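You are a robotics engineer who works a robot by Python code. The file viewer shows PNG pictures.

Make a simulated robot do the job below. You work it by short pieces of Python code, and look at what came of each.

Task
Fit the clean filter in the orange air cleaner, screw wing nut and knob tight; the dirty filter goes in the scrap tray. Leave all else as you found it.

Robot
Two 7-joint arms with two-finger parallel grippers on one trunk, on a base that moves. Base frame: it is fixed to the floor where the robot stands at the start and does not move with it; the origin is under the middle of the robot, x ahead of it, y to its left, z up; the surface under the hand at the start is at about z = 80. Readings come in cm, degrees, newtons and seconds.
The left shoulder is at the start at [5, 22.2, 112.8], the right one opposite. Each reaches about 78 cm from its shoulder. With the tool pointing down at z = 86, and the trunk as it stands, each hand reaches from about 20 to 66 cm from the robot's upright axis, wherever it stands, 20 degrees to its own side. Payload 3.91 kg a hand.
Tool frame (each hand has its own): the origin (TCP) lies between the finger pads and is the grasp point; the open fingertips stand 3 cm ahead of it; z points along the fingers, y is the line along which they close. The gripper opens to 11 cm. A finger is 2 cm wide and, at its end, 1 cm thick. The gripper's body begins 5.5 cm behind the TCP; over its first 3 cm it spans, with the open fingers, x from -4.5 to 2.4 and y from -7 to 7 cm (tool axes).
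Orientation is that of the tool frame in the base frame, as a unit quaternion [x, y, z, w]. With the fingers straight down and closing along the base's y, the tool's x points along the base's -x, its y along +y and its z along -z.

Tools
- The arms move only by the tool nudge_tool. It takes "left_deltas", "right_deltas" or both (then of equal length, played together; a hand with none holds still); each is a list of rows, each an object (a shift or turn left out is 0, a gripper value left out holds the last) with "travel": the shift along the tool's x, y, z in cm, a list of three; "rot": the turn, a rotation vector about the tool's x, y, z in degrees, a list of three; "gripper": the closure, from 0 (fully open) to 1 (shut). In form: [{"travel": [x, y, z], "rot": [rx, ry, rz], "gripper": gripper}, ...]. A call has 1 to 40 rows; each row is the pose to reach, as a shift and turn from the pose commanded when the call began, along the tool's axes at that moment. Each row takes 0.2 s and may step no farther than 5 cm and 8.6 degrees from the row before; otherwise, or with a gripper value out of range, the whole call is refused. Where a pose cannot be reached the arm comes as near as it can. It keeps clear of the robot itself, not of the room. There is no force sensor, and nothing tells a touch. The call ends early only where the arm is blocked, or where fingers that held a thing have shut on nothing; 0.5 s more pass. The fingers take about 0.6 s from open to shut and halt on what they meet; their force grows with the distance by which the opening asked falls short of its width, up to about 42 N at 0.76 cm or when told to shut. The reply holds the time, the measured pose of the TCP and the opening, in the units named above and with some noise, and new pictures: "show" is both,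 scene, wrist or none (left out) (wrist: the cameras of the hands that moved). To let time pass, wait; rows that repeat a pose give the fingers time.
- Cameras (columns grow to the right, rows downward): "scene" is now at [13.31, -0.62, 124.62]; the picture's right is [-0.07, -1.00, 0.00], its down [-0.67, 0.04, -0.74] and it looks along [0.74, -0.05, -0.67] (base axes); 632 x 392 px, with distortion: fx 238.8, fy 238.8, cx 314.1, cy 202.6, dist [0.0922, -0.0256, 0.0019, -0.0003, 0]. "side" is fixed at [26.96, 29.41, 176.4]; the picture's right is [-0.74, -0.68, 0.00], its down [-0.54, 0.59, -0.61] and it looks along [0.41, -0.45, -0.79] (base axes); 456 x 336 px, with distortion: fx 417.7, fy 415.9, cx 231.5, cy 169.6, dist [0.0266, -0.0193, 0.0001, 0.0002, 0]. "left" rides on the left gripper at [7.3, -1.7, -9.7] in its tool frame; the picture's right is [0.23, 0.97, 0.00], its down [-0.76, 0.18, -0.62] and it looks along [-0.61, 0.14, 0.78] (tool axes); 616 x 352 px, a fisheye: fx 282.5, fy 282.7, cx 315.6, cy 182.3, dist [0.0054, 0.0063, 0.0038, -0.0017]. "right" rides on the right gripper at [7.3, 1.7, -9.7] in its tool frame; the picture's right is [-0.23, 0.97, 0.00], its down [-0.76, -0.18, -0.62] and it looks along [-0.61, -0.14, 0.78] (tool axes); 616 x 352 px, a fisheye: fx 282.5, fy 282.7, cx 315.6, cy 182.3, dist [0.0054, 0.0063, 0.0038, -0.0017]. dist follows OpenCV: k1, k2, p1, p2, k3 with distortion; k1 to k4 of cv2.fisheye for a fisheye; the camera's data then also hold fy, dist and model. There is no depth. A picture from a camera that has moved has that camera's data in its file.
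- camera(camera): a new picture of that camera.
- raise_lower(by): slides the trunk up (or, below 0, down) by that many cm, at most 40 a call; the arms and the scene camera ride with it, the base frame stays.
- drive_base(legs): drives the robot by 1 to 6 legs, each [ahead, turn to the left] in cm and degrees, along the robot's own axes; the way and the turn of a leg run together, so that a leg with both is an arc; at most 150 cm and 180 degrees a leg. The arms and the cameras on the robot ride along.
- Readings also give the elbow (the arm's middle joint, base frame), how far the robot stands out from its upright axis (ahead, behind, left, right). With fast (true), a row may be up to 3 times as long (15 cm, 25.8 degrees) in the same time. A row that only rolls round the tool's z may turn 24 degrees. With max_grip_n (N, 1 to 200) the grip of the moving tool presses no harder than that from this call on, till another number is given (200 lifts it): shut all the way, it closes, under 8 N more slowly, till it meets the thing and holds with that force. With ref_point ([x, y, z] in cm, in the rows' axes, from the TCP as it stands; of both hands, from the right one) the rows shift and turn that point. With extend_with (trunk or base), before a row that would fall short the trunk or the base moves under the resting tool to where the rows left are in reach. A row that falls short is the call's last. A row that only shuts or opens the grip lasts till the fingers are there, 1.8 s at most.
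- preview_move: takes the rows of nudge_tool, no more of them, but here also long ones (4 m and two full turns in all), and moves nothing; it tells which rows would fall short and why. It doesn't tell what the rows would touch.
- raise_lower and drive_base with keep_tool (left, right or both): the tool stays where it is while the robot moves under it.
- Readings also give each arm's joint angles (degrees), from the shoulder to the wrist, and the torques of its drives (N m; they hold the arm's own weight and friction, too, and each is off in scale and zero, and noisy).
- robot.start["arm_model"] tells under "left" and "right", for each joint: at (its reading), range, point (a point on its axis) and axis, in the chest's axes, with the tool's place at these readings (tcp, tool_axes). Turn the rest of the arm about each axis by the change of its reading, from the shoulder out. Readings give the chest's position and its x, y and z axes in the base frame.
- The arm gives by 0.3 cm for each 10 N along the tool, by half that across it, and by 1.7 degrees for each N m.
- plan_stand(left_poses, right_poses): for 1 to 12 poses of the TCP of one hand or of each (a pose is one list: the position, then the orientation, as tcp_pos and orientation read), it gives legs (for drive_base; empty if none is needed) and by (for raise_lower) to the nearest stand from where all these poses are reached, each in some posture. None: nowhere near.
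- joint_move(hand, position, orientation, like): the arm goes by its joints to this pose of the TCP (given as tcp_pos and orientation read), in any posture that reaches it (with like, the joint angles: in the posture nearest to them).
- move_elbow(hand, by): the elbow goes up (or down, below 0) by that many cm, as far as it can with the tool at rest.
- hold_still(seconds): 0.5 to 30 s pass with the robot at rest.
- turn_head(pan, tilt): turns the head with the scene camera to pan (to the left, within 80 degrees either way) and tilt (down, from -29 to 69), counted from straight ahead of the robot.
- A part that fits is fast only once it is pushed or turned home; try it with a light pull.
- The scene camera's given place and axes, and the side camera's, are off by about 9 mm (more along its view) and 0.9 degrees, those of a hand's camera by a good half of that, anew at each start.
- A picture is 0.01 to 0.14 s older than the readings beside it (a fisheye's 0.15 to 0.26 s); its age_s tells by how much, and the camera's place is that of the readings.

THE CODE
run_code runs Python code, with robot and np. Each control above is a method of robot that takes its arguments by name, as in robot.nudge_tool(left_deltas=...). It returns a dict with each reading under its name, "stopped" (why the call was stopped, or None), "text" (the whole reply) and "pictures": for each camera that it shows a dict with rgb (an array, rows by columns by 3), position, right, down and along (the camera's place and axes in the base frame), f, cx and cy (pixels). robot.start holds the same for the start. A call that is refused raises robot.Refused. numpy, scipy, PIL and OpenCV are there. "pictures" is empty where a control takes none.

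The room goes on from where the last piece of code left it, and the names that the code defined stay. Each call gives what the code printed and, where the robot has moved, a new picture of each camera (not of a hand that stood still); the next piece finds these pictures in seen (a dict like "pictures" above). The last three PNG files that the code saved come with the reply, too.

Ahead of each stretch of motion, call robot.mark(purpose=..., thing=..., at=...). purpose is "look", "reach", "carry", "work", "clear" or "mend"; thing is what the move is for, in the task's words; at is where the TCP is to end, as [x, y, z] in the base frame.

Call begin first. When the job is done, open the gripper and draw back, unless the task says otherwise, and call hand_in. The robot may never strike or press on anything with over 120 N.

Request:
begin()

```text
The code runs in /workdir/runs/start0.
time_s: 0.0
left_tcp_pos: [32.91, 23.4, 112.48]
left_orientation: [-0.002, 1.0, 0.0, 0.0]
left_grip_width: 11.0
left_joint angles: [-18.1, 130.3, 43.2, 117.9, 132.1, -87.2, 48.6]
left_joint torques: [9.08, 4.31, 5.07, -2.79, -0.15, -0.13, -0.13]
left_elbow: [12.73, 43.72, 131.86]
right_tcp_pos: [48.21, -16.99, 112.63]
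right_orientation: [0.0, 1.0, 0.0, 0.0]
right_grip_width: 10.99
right_joint angles: [103.2, 31.7, -73.6, 79.9, -82.2, 114.6, -128.4]
right_joint torques: [13.93, -0.56, 6.06, 0.01, -0.24, 0.05, 0.17]
right_elbow: [30.52, -35.95, 119.27]
trunk travel left (down, up): [-37.0, 11.3]
robot x, y, heading: [0.48, 0.43, 0.1]
stands out: [53.0, 29.3, 51.4, 43.3]
chest position: [0.03, 0.02, 112.71]
chest axes: [[1.0, 0.0, 0.0], [0.0, 1.0, 0.0], [0.0, 0.0, 1.0]]
head pan, tilt: [-3.8, 41.9]
at 0 s; pictures: scene, right, left, side
```

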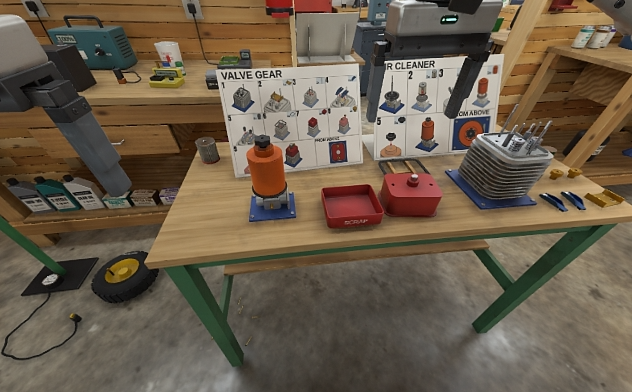

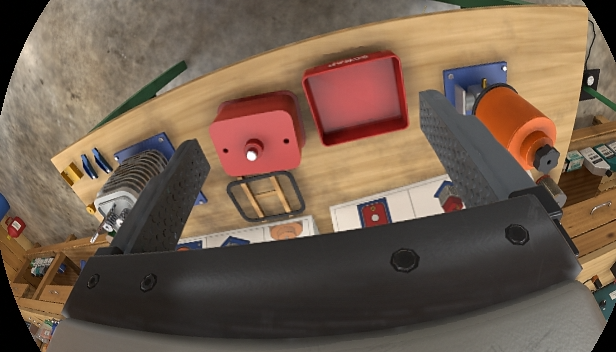

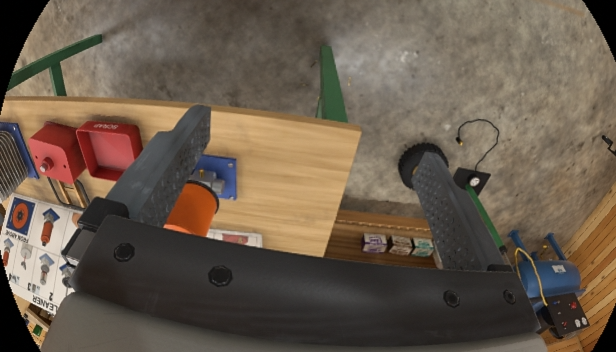

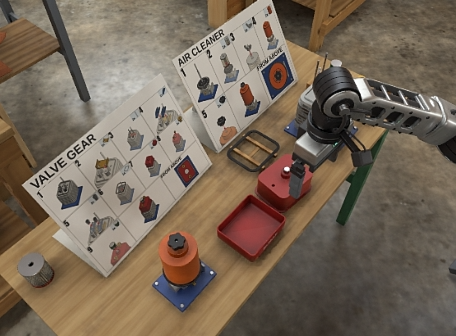

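```python
from PIL import Image
import cv2
print(robot.start.keys())
print(robot.start['arm_model'])
P=robot.start['pictures']
for k in P: print(k,{a:b for a,b in P[k].items() if a!='rgb'})
def crop(p,box,name,s=5):
    rgb=p['rgb'] if isinstance(p,dict) else p
    im=Image.fromarray(rgb).crop(box)
    im=im.resize((im.width*s,im.height*s),Image.LANCZOS); im.save(name)
crop(P['scene'],(180,110,400,240),'a.png',5)
crop(P['side'],(160,0,310,160),'b.png',7)
crop(P['scene'],(360,50,520,170),'c.png',7)
```

```text
dict_keys(['stopped', 'text', 'time_s', 'left_tcp_pos', 'left_orientation', 'left_grip_width', 'left_joint angles', 'left_joint torques', 'left_elbow', 'right_tcp_pos', 'right_orientation', 'right_grip_width', 'right_joint angles', 'right_joint torques', 'right_elbow', 'trunk travel left (down, up)', 'robot x, y, heading', 'stands out', 'chest position', 'chest axes', 'head pan, tilt', 'pictures', 'arm_model'])
{'left': {'at': [-18.07, 130.29, 43.21, 117.93, 132.08, -87.17, 48.62], 'range': [[-66.0, 170.0], [-23.0, 147.0], [-147.0, 147.0], [2.0, 144.0], [-164.0, 164.0], [-115.0, 115.0], [-172.0, 172.0]], 'point': [[5.0, 15.78, 0.0], [5.0, 22.22, 0.0], [6.79, 29.03, 5.49], [12.68, 44.04, 18.84], [19.93, 38.07, 19.72], [32.88, 23.42, 18.76], [32.89, 23.42, 13.26]], 'axis': [[0.0, -1.0, 0.0], [0.9507, 0.0, -0.3102], [-0.2006, -0.7628, -0.6147], [0.4784, 0.4713, -0.7409], [-0.6613, 0.7485, 0.0491], [-0.7494, -0.6621, -0.0006], [-0.0007, -0.0002, 1.0]], 'slides': [False, False, False, False, False, False, False], 'tcp': [32.9, 23.42, -0.24], 'tool_axes': [[-1.0, -0.0013, -0.0007], [-0.0013, 1.0, 0.0002], [0.0007, 0.0002, -1.0]]}, 'right': {'at': [103.16, 31.69, -73.63, 79.94, -82.24, 114.63, -128.42], 'range': [[-66.0, 170.0], [-23.0, 147.0], [-147.0, 147.0], [2.0, 144.0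], [-164.0, 164.0], [-115.0, 115.0], [-172.0, 172.0]], 'point': [[5.0, -15.78, 0.0], [5.0, -22.22, 0.0], [12.4, -26.91, 1.73], [30.51, -36.23, 6.54], [37.2, -30.98, 10.63], [48.26, -17.04, 18.8], [48.26, -17.03, 13.3]], 'axis': [[0.0, -1.0, 0.0], [0.2276, 0.0, -0.9737], [0.8286, -0.5253, 0.1937], [-0.3626, -0.2398, 0.9006], [0.5648, 0.7121, 0.417], [-0.7835, 0.6214, -0.0001], [0.0002, 0.0002, -1.0]], 'slides': [False, False, False, False, False, False, False], 'tcp': [48.26, -17.03, -0.2], 'tool_axes': [[-1.0, 0.0, -0.0002], [0.0, 1.0, 0.0002], [0.0002, 0.0002, -1.0]]}}
scene {'position': array([ 13.31,  -0.62, 124.62]), 'right': array([-0.0669, -0.9978,  0.    ]), 'down': array([-0.6659,  0.0447, -0.7447]), 'along': array([ 0.743 , -0.0498, -0.6674]), 'f': 238.8, 'cx': 314.1, 'cy': 202.6, 'fy': 238.8, 'dist': array([ 0.0922, -0.0256,  0.0019, -0.0003,  0.    ]), 'model': 'radial', 'age_s': 0.024}
right {'position': array([ 41.08, -15.34, 122.39]), 'right': array([2.282e-01, 9.736e-01, 7.000e-04]), 'down': array([ 0.7605, -0.1788,  0.6243]), 'along': array([ 0.6079, -0.1419, -0.7812]), 'f': 282.5, 'cx': 315.6, 'cy': 182.3, 'fy': 282.7, 'dist': array([ 0.0054,  0.0063,  0.0038, -0.0017]), 'model': 'fisheye', 'age_s': 0.198}
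left {'position': array([ 25.55,  21.56, 122.27]), 'right': array([-0.2298,  0.9732,  0.    ]), 'down': array([0.7601, 0.1794, 0.6246]), 'along': array([ 0.6079,  0.1435, -0.781 ]), 'f': 282.5, 'cx': 315.6, 'cy': 182.3, 'fy': 282.7, 'dist': array([ 0.0054,  0.0063,  0.0038, -0.0017]), 'model': 'fisheye', 'age_s': 0.213}
side {'position': array([ 26.96,  29.41, 176.4 ]), 'right': array([-0.7365, -0.6765,  0.    ]), 'down': array([-0.5375,  0.5852, -0.6071]), 'along': array([ 0.4107, -0.4471, -0.7946]), 'f': 417.7, 'cx': 231.5, 'cy': 169.6, 'fy': 415.9, 'dist': array([ 0.0266, -0.0193,  0.0001,  0.0002,  0.    ]), 'model': 'radial', 'age_s': 0.056}
at 0 s; pictures: a.png, b.png, c.png
```

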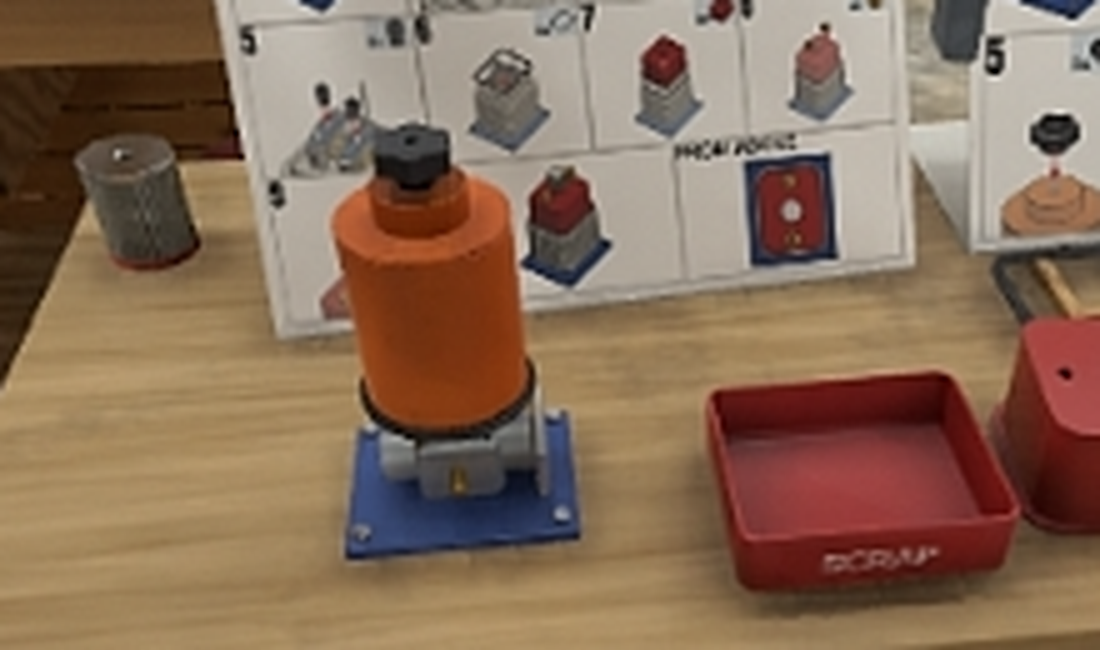

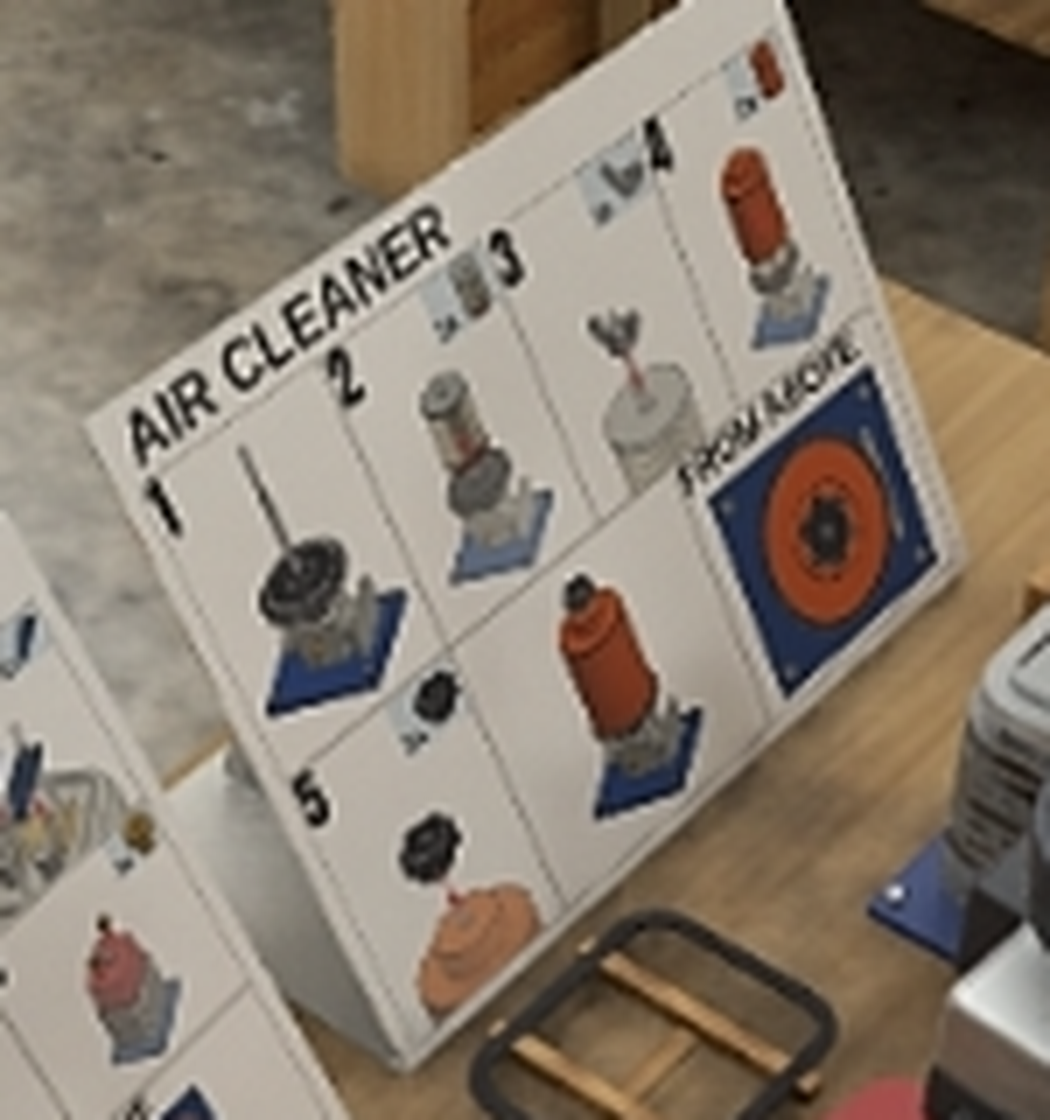

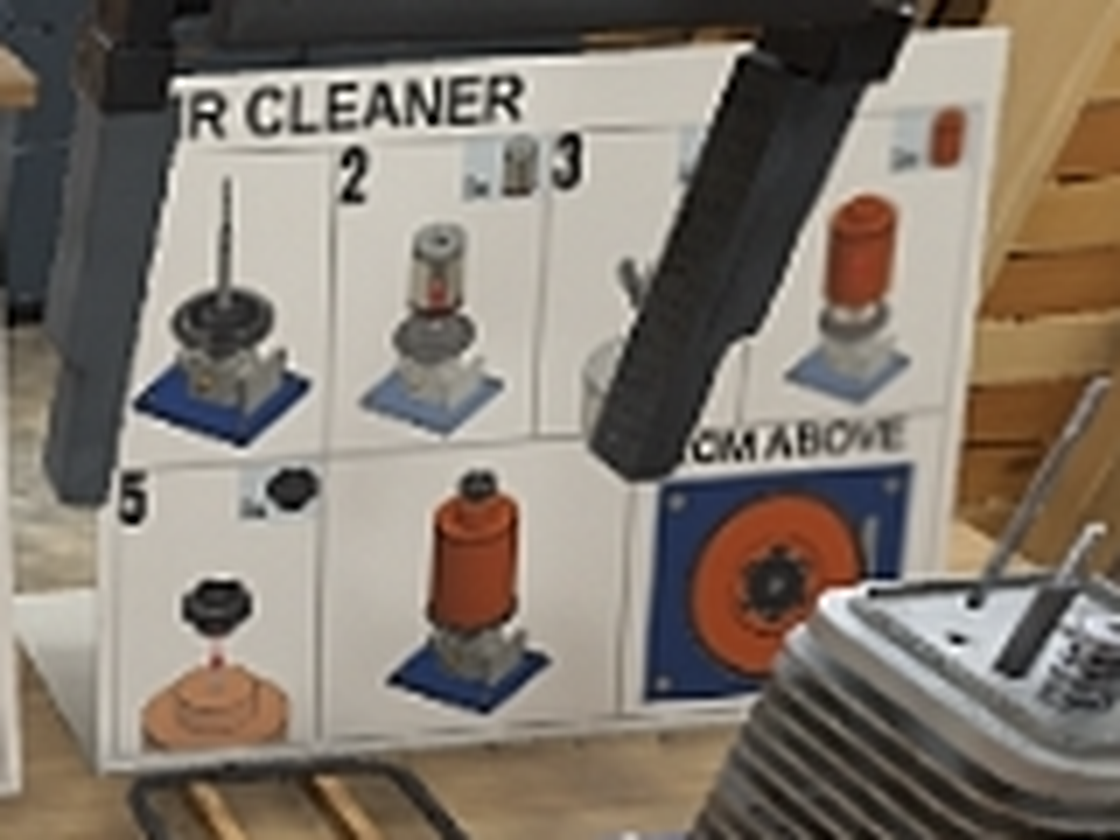

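```python
from scipy.spatial.transform import Rotation as Rot
from scipy.optimize import least_squares
from PIL import ImageDraw
def Kof(p): return np.array([[p['f'],0,p['cx']],[0,p.get('fy',p['f']),p['cy']],[0,0,1.]])
def Rof(p): return np.array([p['right'],p['down'],p['along']])
def ray(p,uv):
    pts=np.array(uv,float).reshape(-1,1,2)
    if p['model']=='fisheye':
        x=(pts[0,0,0]-p['cx'])/p['f']; y=(pts[0,0,1]-p['cy'])/p['fy']
        td=np.hypot(x,y); th=td; k=p['dist']
        for _ in range(20): th=td/(1+k[0]*th**2+k[1]*th**4+k[2]*th**6+k[3]*th**8)
        v=np.array([x/max(td,1e-9)*np.sin(th),y/max(td,1e-9)*np.sin(th),np.cos(th)])
    else:
        n=cv2.undistortPoints(pts,Kof(p),np.array(p['dist']))[0,0]; v=np.array([n[0],n[1],1])
    d=Rof(p).T@v
    return np.array(p['position'],float),d/np.linalg.norm(d)
def proj(p,X):
    X=np.array(X,float).reshape(-1,3)
    c=(X-p['position'])@Rof(p).T
    if p['model']=='fisheye':
        r=np.hypot(c[:,0],c[:,1]); th=np.arctan2(r,c[:,2]); k=p['dist']
        td=th*(1+k[0]*th**2+k[1]*th**4+k[2]*th**6+k[3]*th**8)
        uv=np.stack([p['cx']+p['f']*td*c[:,0]/np.maximum(r,1e-9),p['cy']+p['fy']*td*c[:,1]/np.maximum(r,1e-9)],1)
    else:
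        uv=cv2.projectPoints(c.reshape(-1,1,3),np.zeros(3),np.zeros(3),Kof(p),np.array(p['dist']))[0].reshape(-1,2)
    return uv
def onz(p,uv,z):
    o,d=ray(p,uv); return o+d*(z-o[2])/d[2]
def tri(obs):
    A=np.zeros((3,3));b=np.zeros(3);rs=[]
    for p,uv in obs:
        o,d=ray(p,uv);M=np.eye(3)-np.outer(d,d);A+=M;b+=M@o;rs.append((o,M))
    X=np.linalg.solve(A,b)
    return X.round(2),[round(float(np.linalg.norm(M@(X-o))),2) for o,M in rs]
def gcrop(p,box,name,s=8,step=10,pts=None,gain=1.0,gamma=1.0):
    rgb=p['rgb']
    if gain!=1 or gamma!=1: rgb=np.clip(255*(rgb/255.*gain)**gamma,0,255).astype(np.uint8)
    im=Image.fromarray(rgb).crop(box)
    im=im.resize((im.width*s,im.height*s),Image.BICUBIC)
    d=ImageDraw.Draw(im)
    for u in range((box[0]//step+1)*step,box[2],step):
        x=(u-box[0]+.5)*s; d.line([x,0,x,8],fill='cyan'); d.text((x+2,8),str(u),fill='cyan')
        for v in range((box[1]//step+1)*step,box[3],step):
            y=(v-box[1]+.5)*s; d.rectangle([x-1,y-1,x,y],fill='cyan')
    for v in range((box[1]//step+1)*step,box[3],step):
        y=(v-box[1]+.5)*s; d.line([0,y,8,y],fill='cyan'); d.text((10,y-5),str(v),fill='cyan')
    if pts is not None:
        for u,v in proj(p,pts):
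            x=(u-box[0]+.5)*s;y=(v-box[1]+.5)*s; d.ellipse([x-1.2,y-1.2,x+1.2,y+1.2],fill='lime')
    if name: im.save(name)
    return im
def circ(c,r,n=48):
    a=np.linspace(0,2*np.pi,n,endpoint=False)
    return np.array(c,float)+np.stack([r*np.cos(a),r*np.sin(a),0*a],1)
def hcat(ims,name):
    W=sum(i.width for i in ims);H=max(i.height for i in ims);o=Image.new('RGB',(W,H));x=0
    for i in ims:o.paste(i,(x,0));x+=i.width
    o.save(name)
gcrop(P['scene'],(185,125,305,230),'a.png',9)
hcat([gcrop(P['side'],(145,225,225,320),None,9),gcrop(P['side'],(5,240,65,300),None,9)],'b.png')
gcrop(P['right'],(435,50,575,210),'c.png',7)
```

```text
at 0 s; pictures: a.png, b.png, c.png
```

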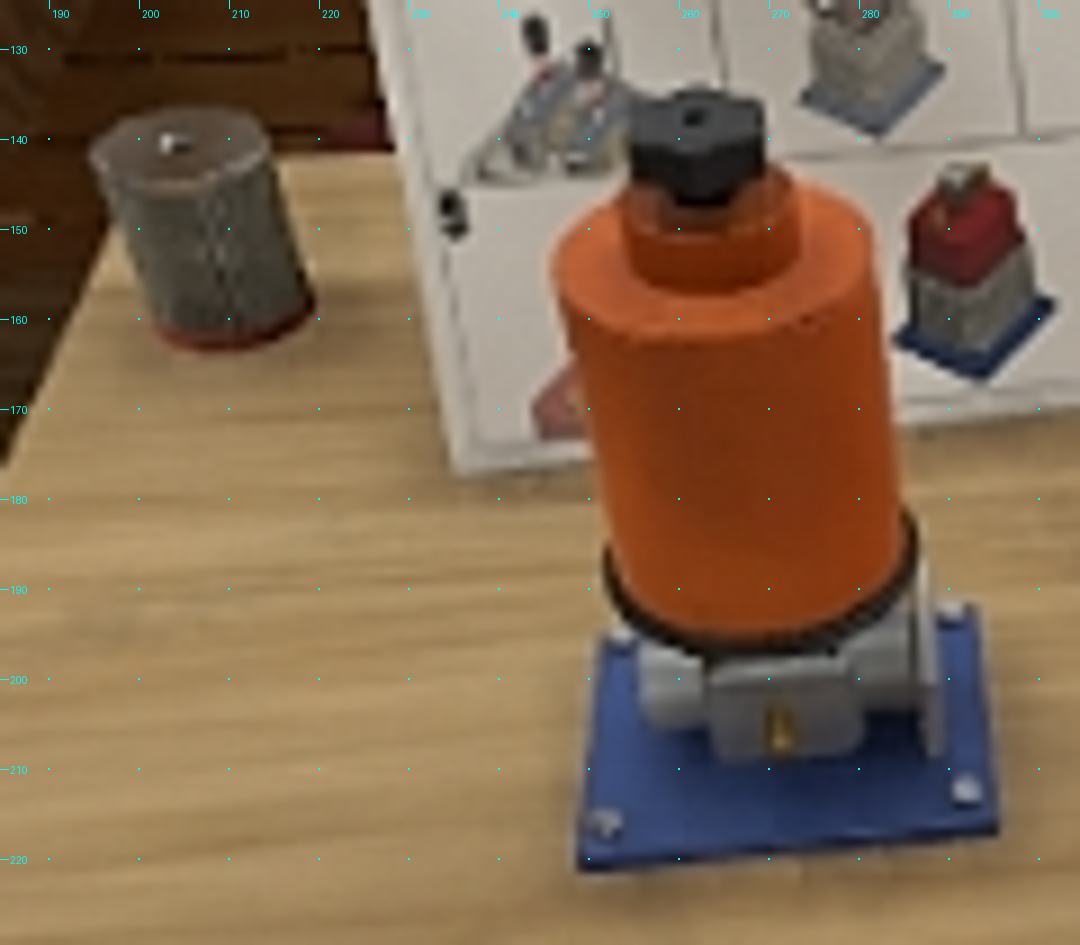

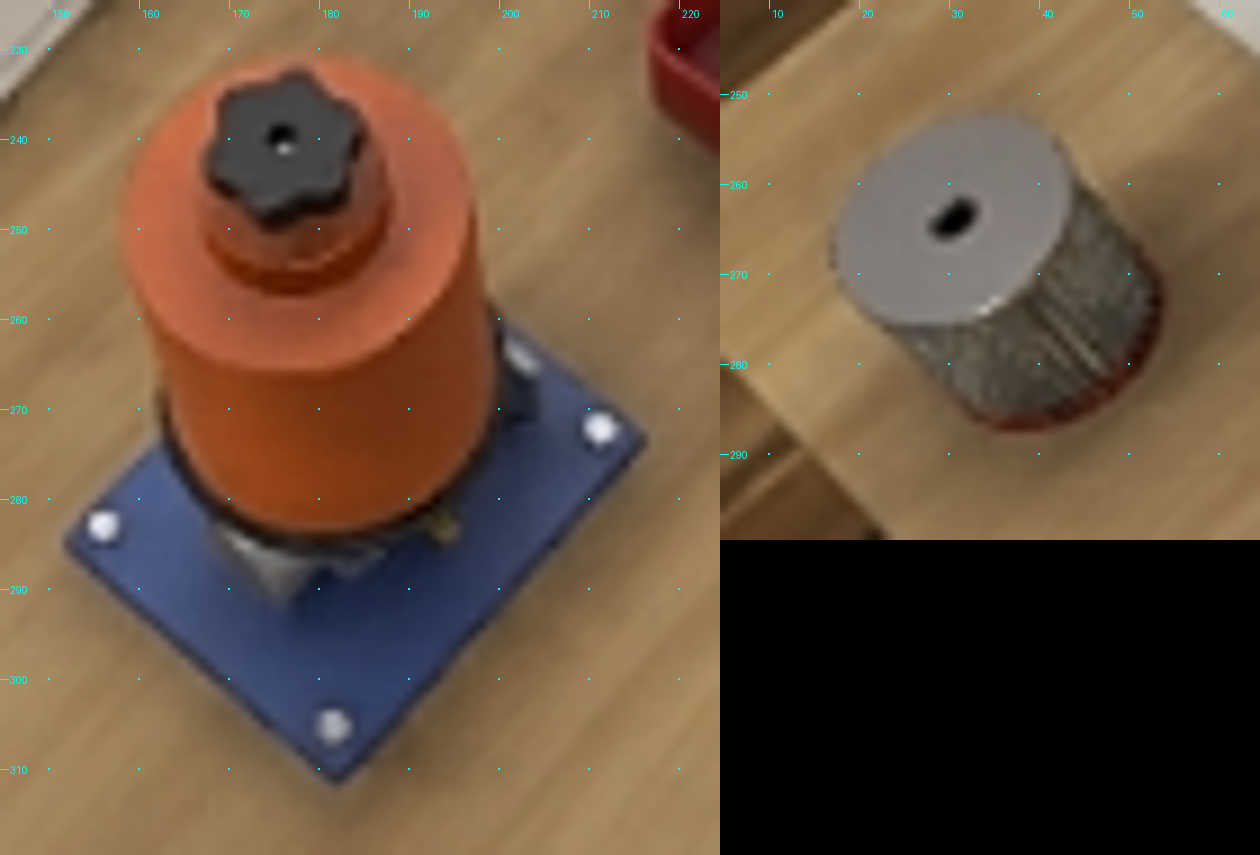

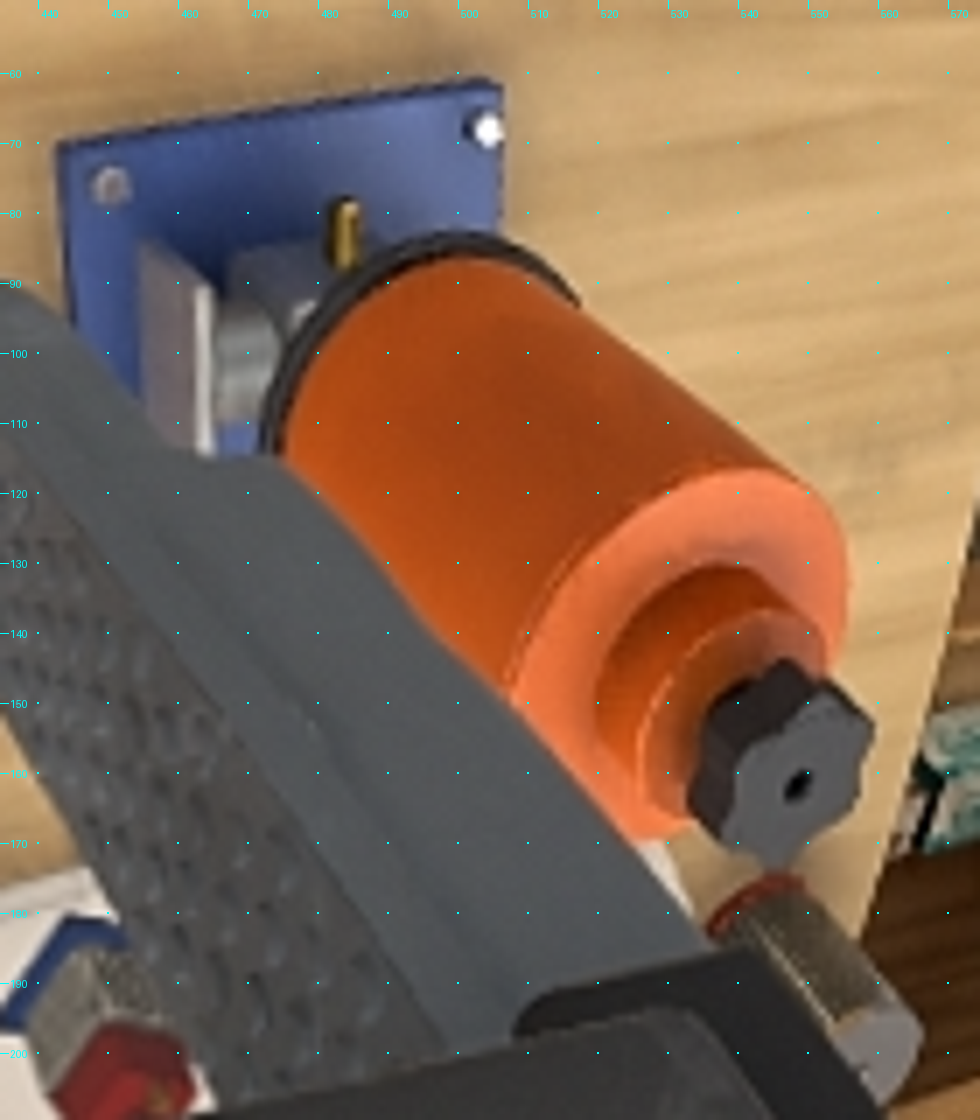

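```python
S,D,Rr,L=P['scene'],P['side'],P['right'],P['left']
print('knob top',tri([(S,(261.8,137.6)),(D,(175.9,239.8)),(Rr,(548.5,161.7))]))
print(' s+d',tri([(S,(261.8,137.6)),(D,(175.9,239.8))]),tri([(D,(175.9,239.8)),(Rr,(548.5,161.7))]),tri([(S,(261.8,137.6)),(Rr,(548.5,161.7))]))
print('filter top',tri([(S,(204.2,140.6)),(D,(30.4,263.7))]))
print('bolt FL',tri([(S,(252,216)),(D,(181.6,305.2)),(Rr,(504.2,68))]))
print('bolt FR',tri([(S,(292,212.3)),(D,(211.2,272.2)),(Rr,(450.5,76))]))
print('plate FL',tri([(S,(248.7,220.6)),(D,(181.8,311.3)),(Rr,(506.5,62))]))
print('plate FR',tri([(S,(295.5,216.5)),(D,(216.3,273.4)),(Rr,(442.8,71))]))
gcrop(L,(150,130,270,250),'a.png',8)
gcrop(D,(0,150,300,336),'b.png',4,20)
gcrop(S,(130,60,400,280),'c.png',4,20)
```

```text
knob top (array([ 61.5 ,   7.72, 100.91]), [0.48, 0.58, 0.62])
 s+d (array([ 62.48,   7.46, 100.16]), [0.03, 0.03]) (array([ 61.45,   7.96, 101.19]), [0.53, 0.53]) (array([ 60.28,   7.22, 101.47]), [0.23, 0.23])
filter top (array([88.95, 30.35, 86.37]), [0.16, 0.16])
bolt FL (array([56.97, 12.53, 82.03]), [0.49, 0.76, 0.76])
bolt FR (array([57.52,  2.4 , 82.01]), [0.32, 0.8, 0.79])
plate FL (array([56.12, 13.35, 81.39]), [0.52, 0.77, 0.74])
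plate FR (array([56.79,  1.51, 81.11]), [0.27, 0.72, 0.71])
at 0 s; pictures: a.png, b.png, c.png
```

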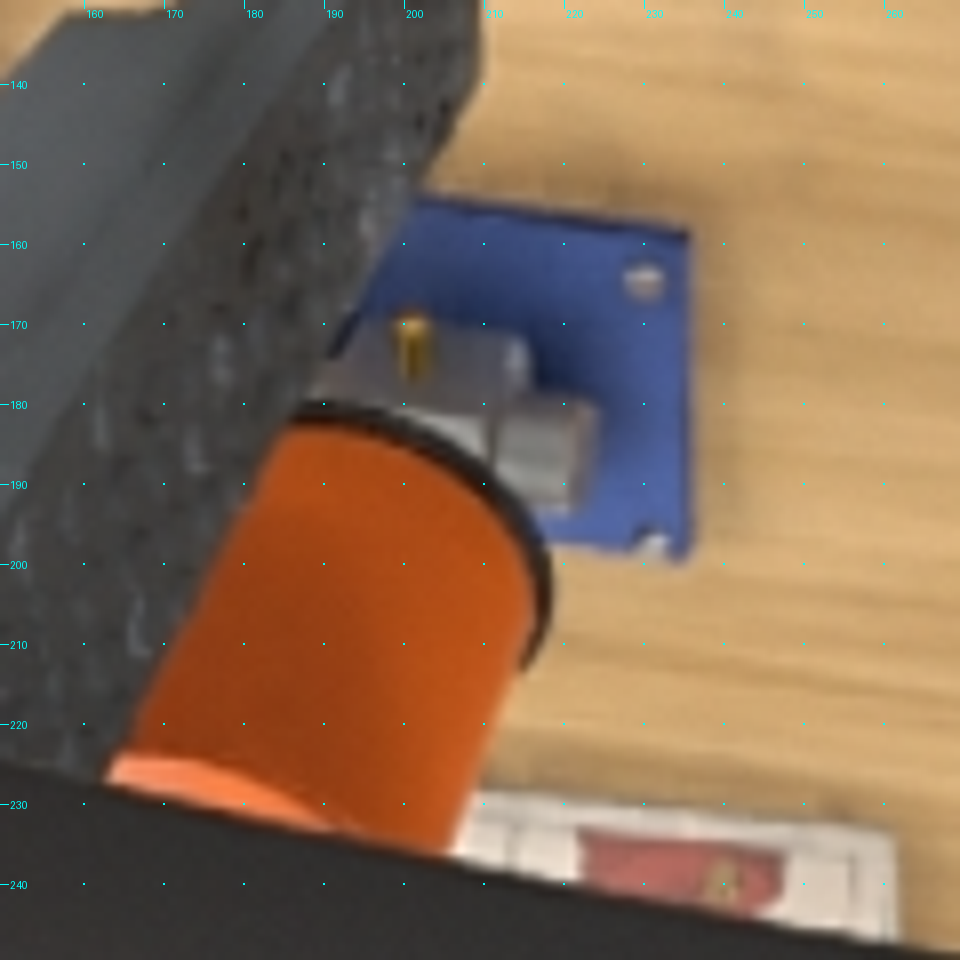

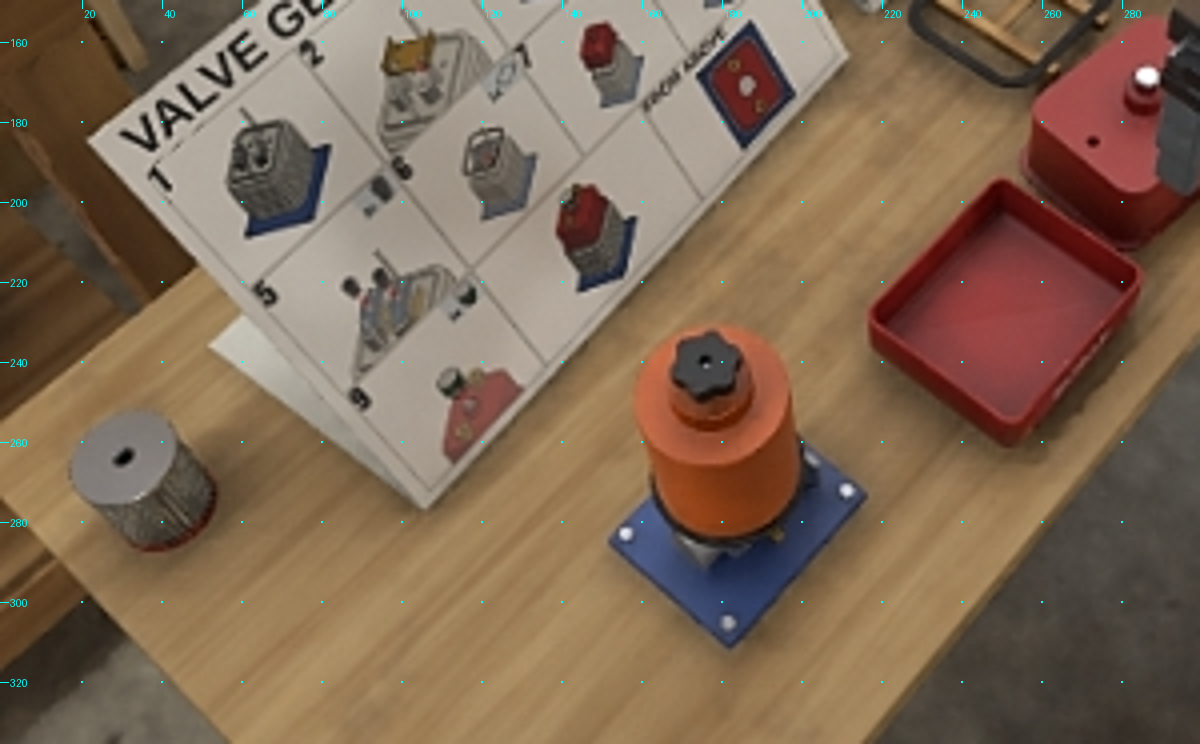

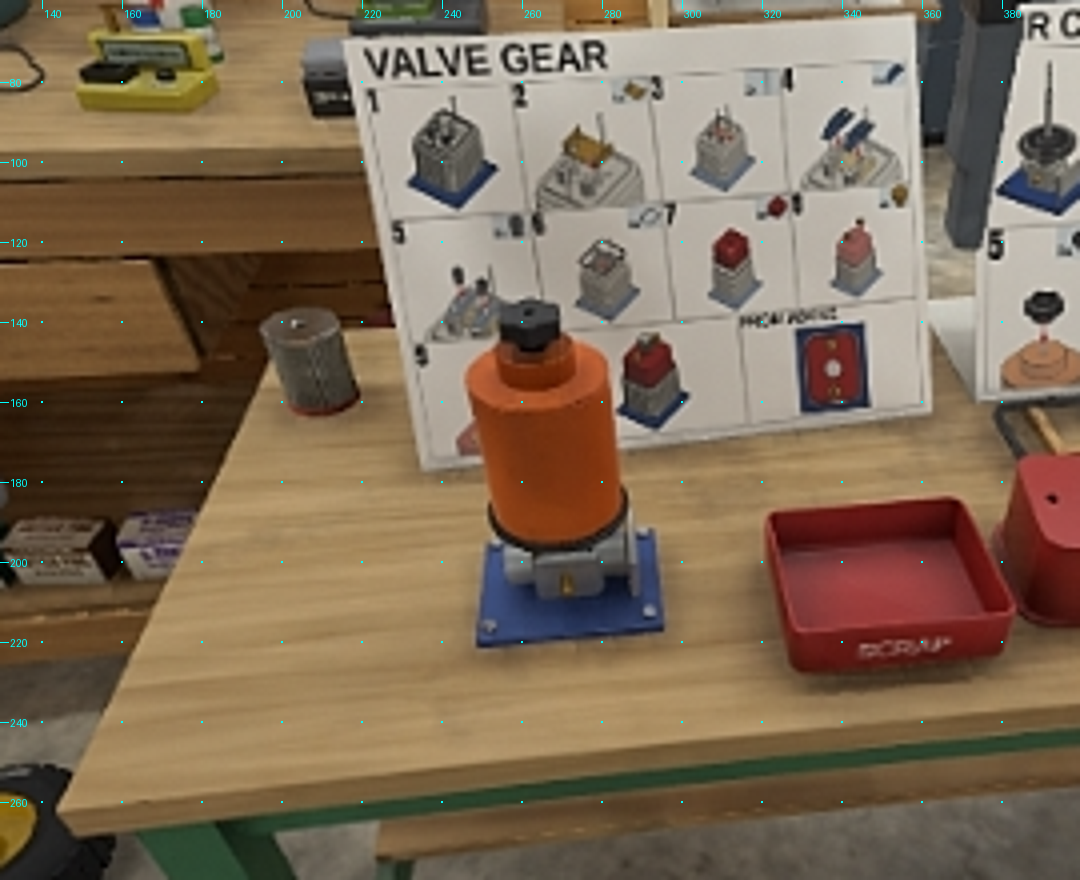

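```python
gcrop(Rr,(200,30,460,240),'a.png',5,20)
gcrop(L,(10,90,380,270),'b.png',4,20)
print('board BL',tri([(S,(234.8,177.2)),(D,(106,277)),(L,(261.2,233.5))]))
print('board BR',tri([(S,(362.5,162.5)),(D,(211.8,163.5))]))
print('board TL',tri([(S,(215.2,69.8)),(D,(21,184.5))]))
print('board TR',tri([(S,(357.5,63.3)),(D,(162,73))]))
print('bolt FL',tri([(S,(252,216)),(D,(181.6,305.2)),(Rr,(504.2,68)),(L,(230,164.7))]),tri([(Rr,(504.2,68)),(L,(230,164.7))]))
print('table FL',tri([(S,(144.5,261.5)),(L,(361,127))]),onz(S,(144.5,261.5),80),onz(S,(400,236),80),onz(S,(199,142),80),onz(D,(0,265),80))
```

```text
board BL (array([77.05, 20.23, 79.49]), [0.16, 0.41, 0.45])
board BR (array([ 82.35, -22.11,  80.21]), [0.32, 0.32])
board TL (array([ 92.45,  22.05, 106.01]), [0.17, 0.17])
board TR (array([ 96.95, -20.12, 106.54]), [0.6, 0.6])
bolt FL (array([57.06, 12.7 , 81.69]), [0.58, 0.78, 0.75, 0.39]) (array([56.46, 13.04, 81.84]), [0.13, 0.13])
table FL (array([45.96, 33.69, 79.86]), [0.89, 0.89]) [46.74524094 33.28383651 80.        ] [ 49.67206885 -23.68032823  80.        ] [100.26226284  37.20893871  80.        ] [98.64646533 35.4693509  80.        ]
at 0 s; pictures: a.png, b.png
```

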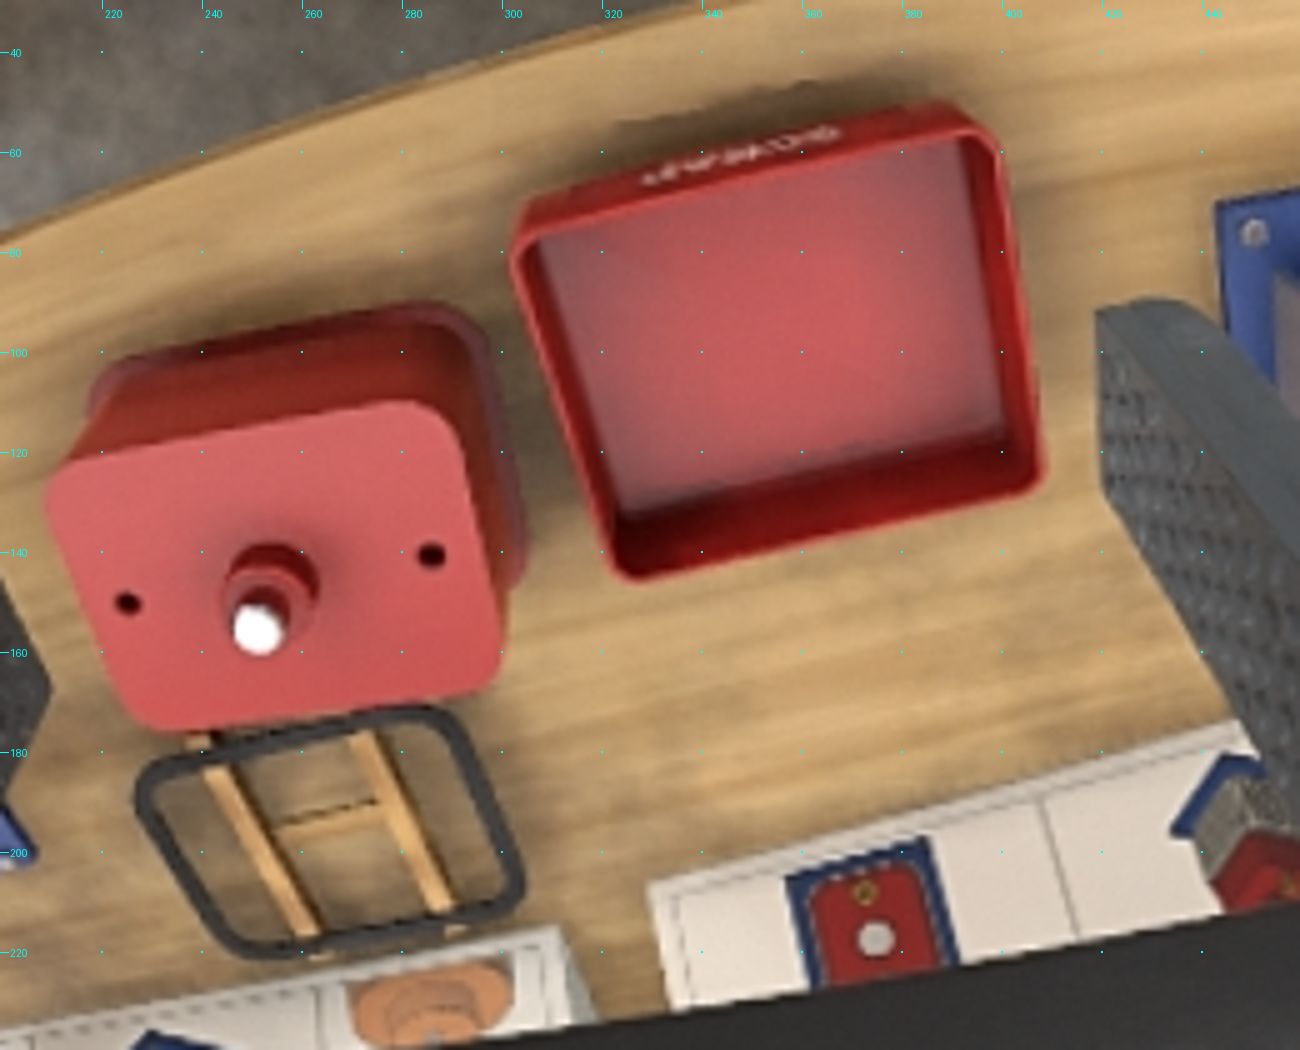

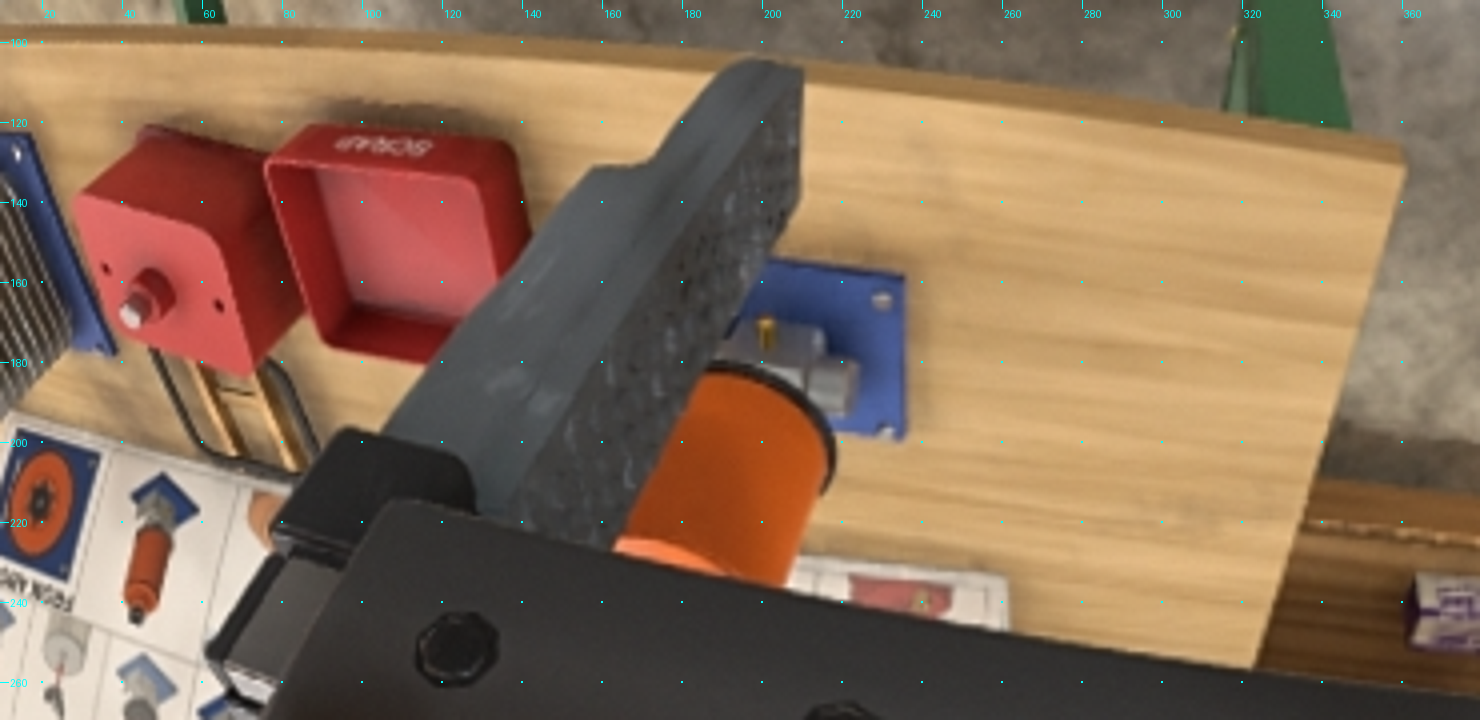

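```python
AM=robot.start['arm_model']
def fk(hand,q,full=False):
    m=AM[hand];R=np.eye(3);t=np.zeros(3);pts=[]
    for i in range(7):
        p=np.array(m['point'][i]);a=np.array(m['axis'][i]);a=a/np.linalg.norm(a)
        pts.append(R@p+t)
        Ri=Rot.from_rotvec(a*np.radians(q[i]-m['at'][i])).as_matrix()
        t=t+R@(p-Ri@p);R=R@Ri
    pos=R@np.array(m['tcp'])+t;Rt=R@np.array(m['tool_axes']).T
    return (pos,Rt,pts) if full else (pos,Rt)
R0=np.diag([-1.,1,-1])
def ori(yaw=0,tilt=0):
    # yaw about base z; tilt>0: fingers lean away from the hand camera's side
    return Rot.from_euler('z',yaw,degrees=True).as_matrix()@Rot.from_euler('y',-tilt,degrees=True).as_matrix()@R0
def quat(R): return Rot.from_matrix(R).as_quat().tolist()
print('leg foot',onz(S,(237,366),0),onz(L,(327,46),0),onz(S,(481,333),0))
q=quat(ori())
for lp in ([[89,30,85]+q,[62,7.6,112]+q,[62,7.6,92]+q,[60,-13,86]+q],[[89,30,85]+quat(ori(0,20)),[62,7.6,112]+q,[62,7.6,92]+q,[60,-13,86]+q]):
    print(robot.plan_stand(left_poses=lp,right_poses=[[62,7.6,100]+q])['text'])
robot.mark(purpose='look',thing='air cleaner and the way up to the table',at=[48.2,-17,112.6])
r=robot.turn_head(pan=10,tilt=56); print(r['text'])
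```

```text
leg foot [48.69013862 30.44828518  0.        ] [47.69683402 31.75179002  0.        ] [ 5.52886977e+01 -8.21657010e+01  1.42108547e-14]
legs: [[30.0, 0.0], [0.0, -15.0]]
by: -10.0
legs: [[30.0, 0.0]]
by: -10.0
time_s: 1.2
left_tcp_pos: [32.92, 23.4, 112.48]
left_orientation: [-0.002, 1.0, 0.0, 0.0]
left_grip_width: 11.0
left_joint angles: [-18.1, 130.3, 43.2, 117.9, 132.1, -87.2, 48.6]
left_joint torques: [9.17, 4.39, 5.16, -2.68, -0.15, -0.14, -0.11]
left_elbow: [12.73, 43.72, 131.86]
right_tcp_pos: [48.21, -16.99, 112.63]
right_orientation: [0.0, 1.0, 0.0, 0.0]
right_grip_width: 10.99
right_joint angles: [103.2, 31.7, -73.6, 79.9, -82.2, 114.6, -128.4]
right_joint torques: [14.34, -0.43, 6.14, -0.09, -0.26, 0.04, 0.12]
right_elbow: [30.52, -35.95, 119.27]
trunk travel left (down, up): [-37.0, 11.3]
robot x, y, heading: [0.48, 0.43, 0.1]
stands out: [53.0, 29.3, 51.4, 43.3]
chest position: [0.03, 0.02, 112.71]
chest axes: [[1.0, 0.0, 0.0], [0.0, 1.0, 0.0], [0.0, 0.0, 1.0]]
head pan, tilt: [10.0, 55.9]
at 1 s; pictures: scene, side
```

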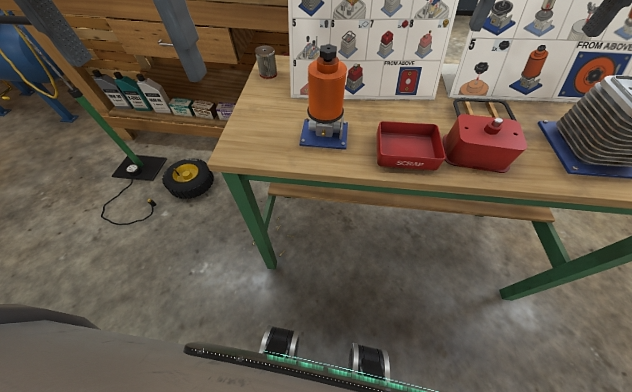

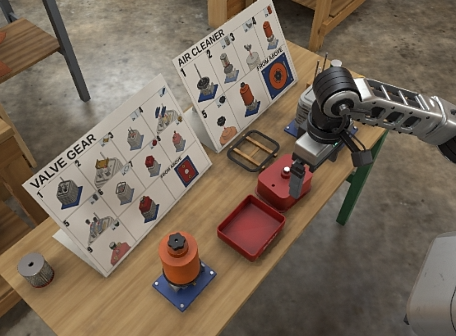

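```python
S1=seen['scene'];print({a:b for a,b in S1.items() if a!='rgb'})
gcrop(S1,(200,230,440,392),'a.png',5,20,gamma=0.7)
for z in (0,9,18,60,75,90):
    print(z,[onz(S1,uv,z).round(1) for uv in [(265,335),(270,326),(299,333),(354,343),(386,349),(390,360)]])
print('leg',onz(S1,(268,269),0),onz(S1,(277,267),0),onz(S1,(502,299),0))
print('table',onz(S1,(207,166),80),onz(S1,(400,182),80),onz(S1,(600,199),80))
```

```text
{'position': array([ 11.71,   1.37, 122.5 ]), 'right': array([ 0.1744, -0.9847,  0.    ]), 'down': array([-0.8158, -0.1445, -0.56  ]), 'along': array([ 0.5514,  0.0977, -0.8285]), 'f': 238.8, 'cx': 314.1, 'cy': 202.6, 'fy': 238.8, 'dist': array([ 0.0922, -0.0256,  0.0019, -0.0003,  0.    ]), 'model': 'radial', 'age_s': 0.053}
0 [array([20.2, 24.8,  0. ]), array([23.8, 23.7,  0. ]), array([23.4, 10.2,  0. ]), array([ 24., -14.,   0.]), array([ 24.4, -27.5,   0. ]), array([ 20.9, -29.1,   0. ])]
9 [array([19.5, 23.1,  9. ]), array([22.9, 22. ,  9. ]), array([22.5,  9.6,  9. ]), array([ 23.1, -12.9,   9. ]), array([ 23.5, -25.4,   9. ]), array([ 20.3, -26.9,   9. ])]
18 [array([18.9, 21.4, 18. ]), array([22. , 20.4, 18. ]), array([21.6,  8.9, 18. ]), array([ 22.2, -11.8,  18. ]), array([ 22.6, -23.3,  18. ]), array([ 19.6, -24.6,  18. ])]
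60 [array([16. , 13.3, 60. ]), array([17.9, 12.7, 60. ]), array([17.7,  5.9, 60. ]), array([18. , -6.5, 60. ]), array([ 18.2, -13.4,  60. ]), array([ 16.4, -14.2,  60. ])]
75 [array([15. , 10.5, 75. ]), array([16.4, 10. , 75. ]), array([16.2,  4.8, 75. ]), array([16.5, -4.6, 75. ]), array([16.6, -9.8, 75. ]), array([ 15.3, -10.5,  75. ])]
90 [array([13.9,  7.6, 90. ]), array([14.9,  7.3, 90. ]), array([14.8,  3.7, 90. ]), array([15. , -2.7, 90. ]), array([15.1, -6.3, 90. ]), array([14.2, -6.7, 90. ])]
leg [48.36435582 32.04052071  0.        ] [50.13987948 27.75245105  0.        ] [ 55.20015787 -80.10766961   0.        ]
table [45.85334221 32.96311385 80.        ] [ 48.90889546 -11.70873789  80.        ] [ 51.07956813 -50.37513528  80.        ]
at 1 s; pictures: a.png
```

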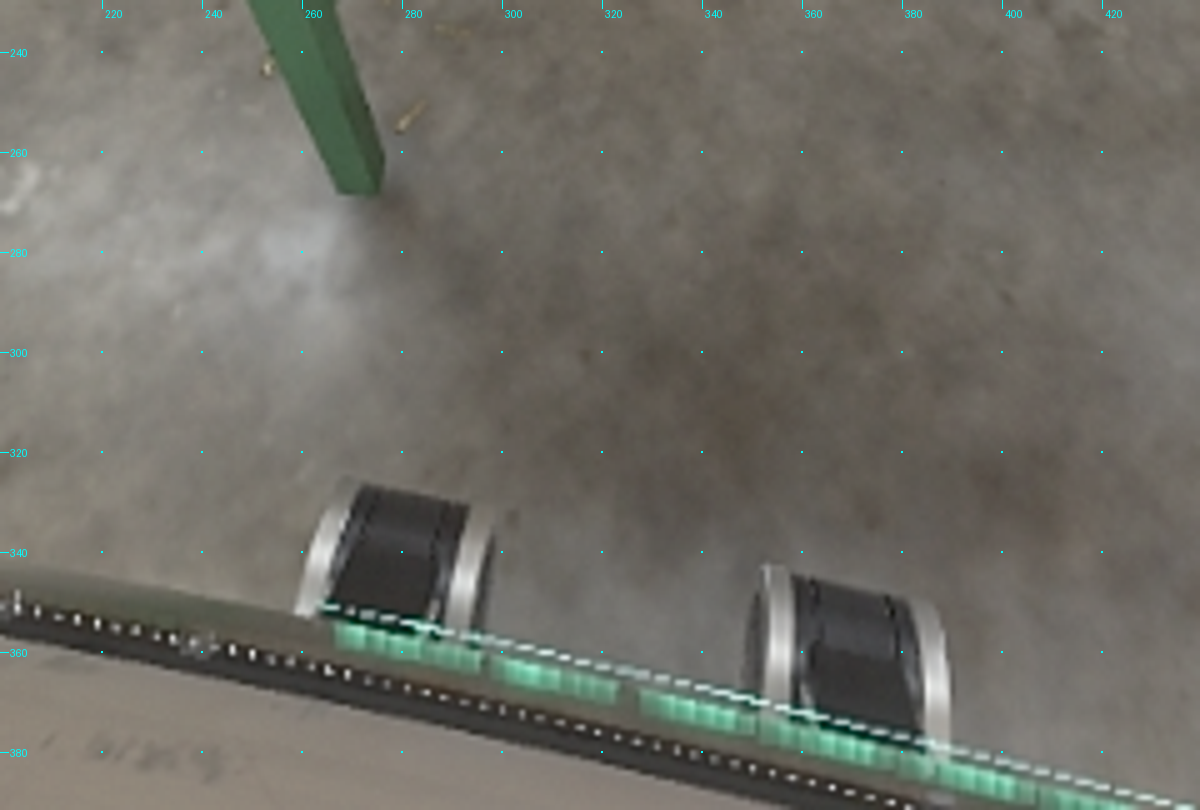

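```python
robot.mark(purpose='reach',thing='knob of the air cleaner',at=[61.7,7.7,101])
r=robot.drive_base(legs=[[23,0]]); print(r['text'])
last=r
```

```text
time_s: 3.1
left_tcp_pos: [55.9, 23.65, 112.54]
left_orientation: [-0.003, 1.0, 0.0, 0.0]
left_grip_width: 11.0
left_joint angles: [-18.1, 130.3, 43.2, 117.9, 132.1, -87.2, 48.6]
left_joint torques: [9.31, 3.78, 5.27, -2.66, -0.14, -0.12, -0.12]
left_elbow: [35.21, 44.22, 131.8]
right_tcp_pos: [71.59, -16.8, 112.58]
right_orientation: [-0.003, 1.0, -0.001, 0.0]
right_grip_width: 10.99
right_joint angles: [103.2, 31.7, -73.6, 80.0, -82.2, 114.6, -128.4]
right_joint torques: [14.38, -0.16, 6.4, -0.74, -0.26, 0.04, 0.09]
right_elbow: [54.07, -35.97, 119.27]
trunk travel left (down, up): [-37.0, 11.3]
robot x, y, heading: [23.28, 0.03, 0.2]
stands out: [53.1, 29.3, 51.3, 43.3]
chest position: [23.24, 0.01, 112.72]
chest axes: [[1.0, 0.0062, -0.0004], [-0.0062, 1.0, 0.0], [0.0004, 0.0, 1.0]]
head pan, tilt: [10.0, 56.0]
at 3 s; pictures: scene, right, left, side
```

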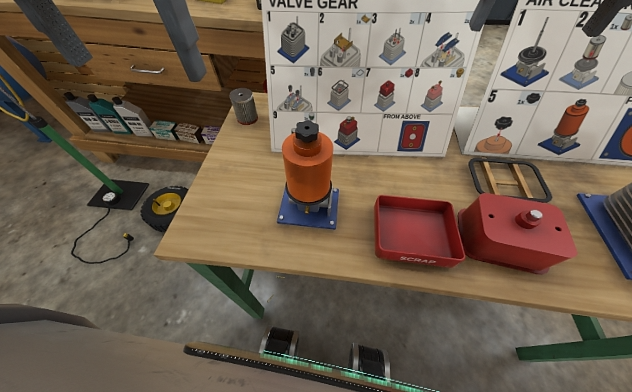

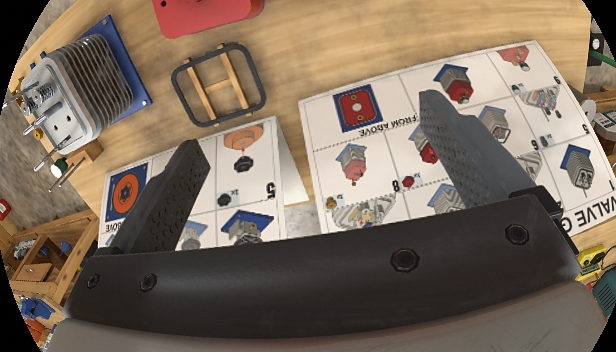

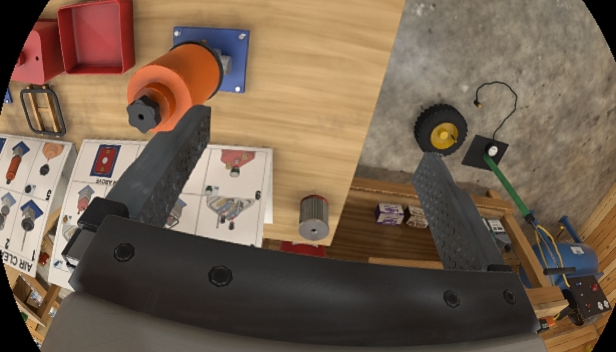

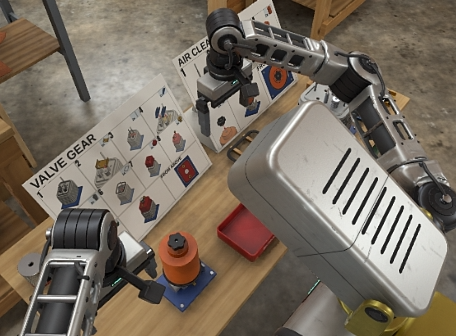

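```python
P2=dict(seen)
gcrop(P2['scene'],(262,110,352,235),'a.png',10)
gcrop(P2['left'],(120,18,260,143),'b.png',9)
hcat([gcrop(P2['left'],(285,185,345,250),None,10),gcrop(P2['scene'],(220,80,280,160),None,10)],'c.png')
```

```text
at 3 s; pictures: a.png, b.png, c.png
```

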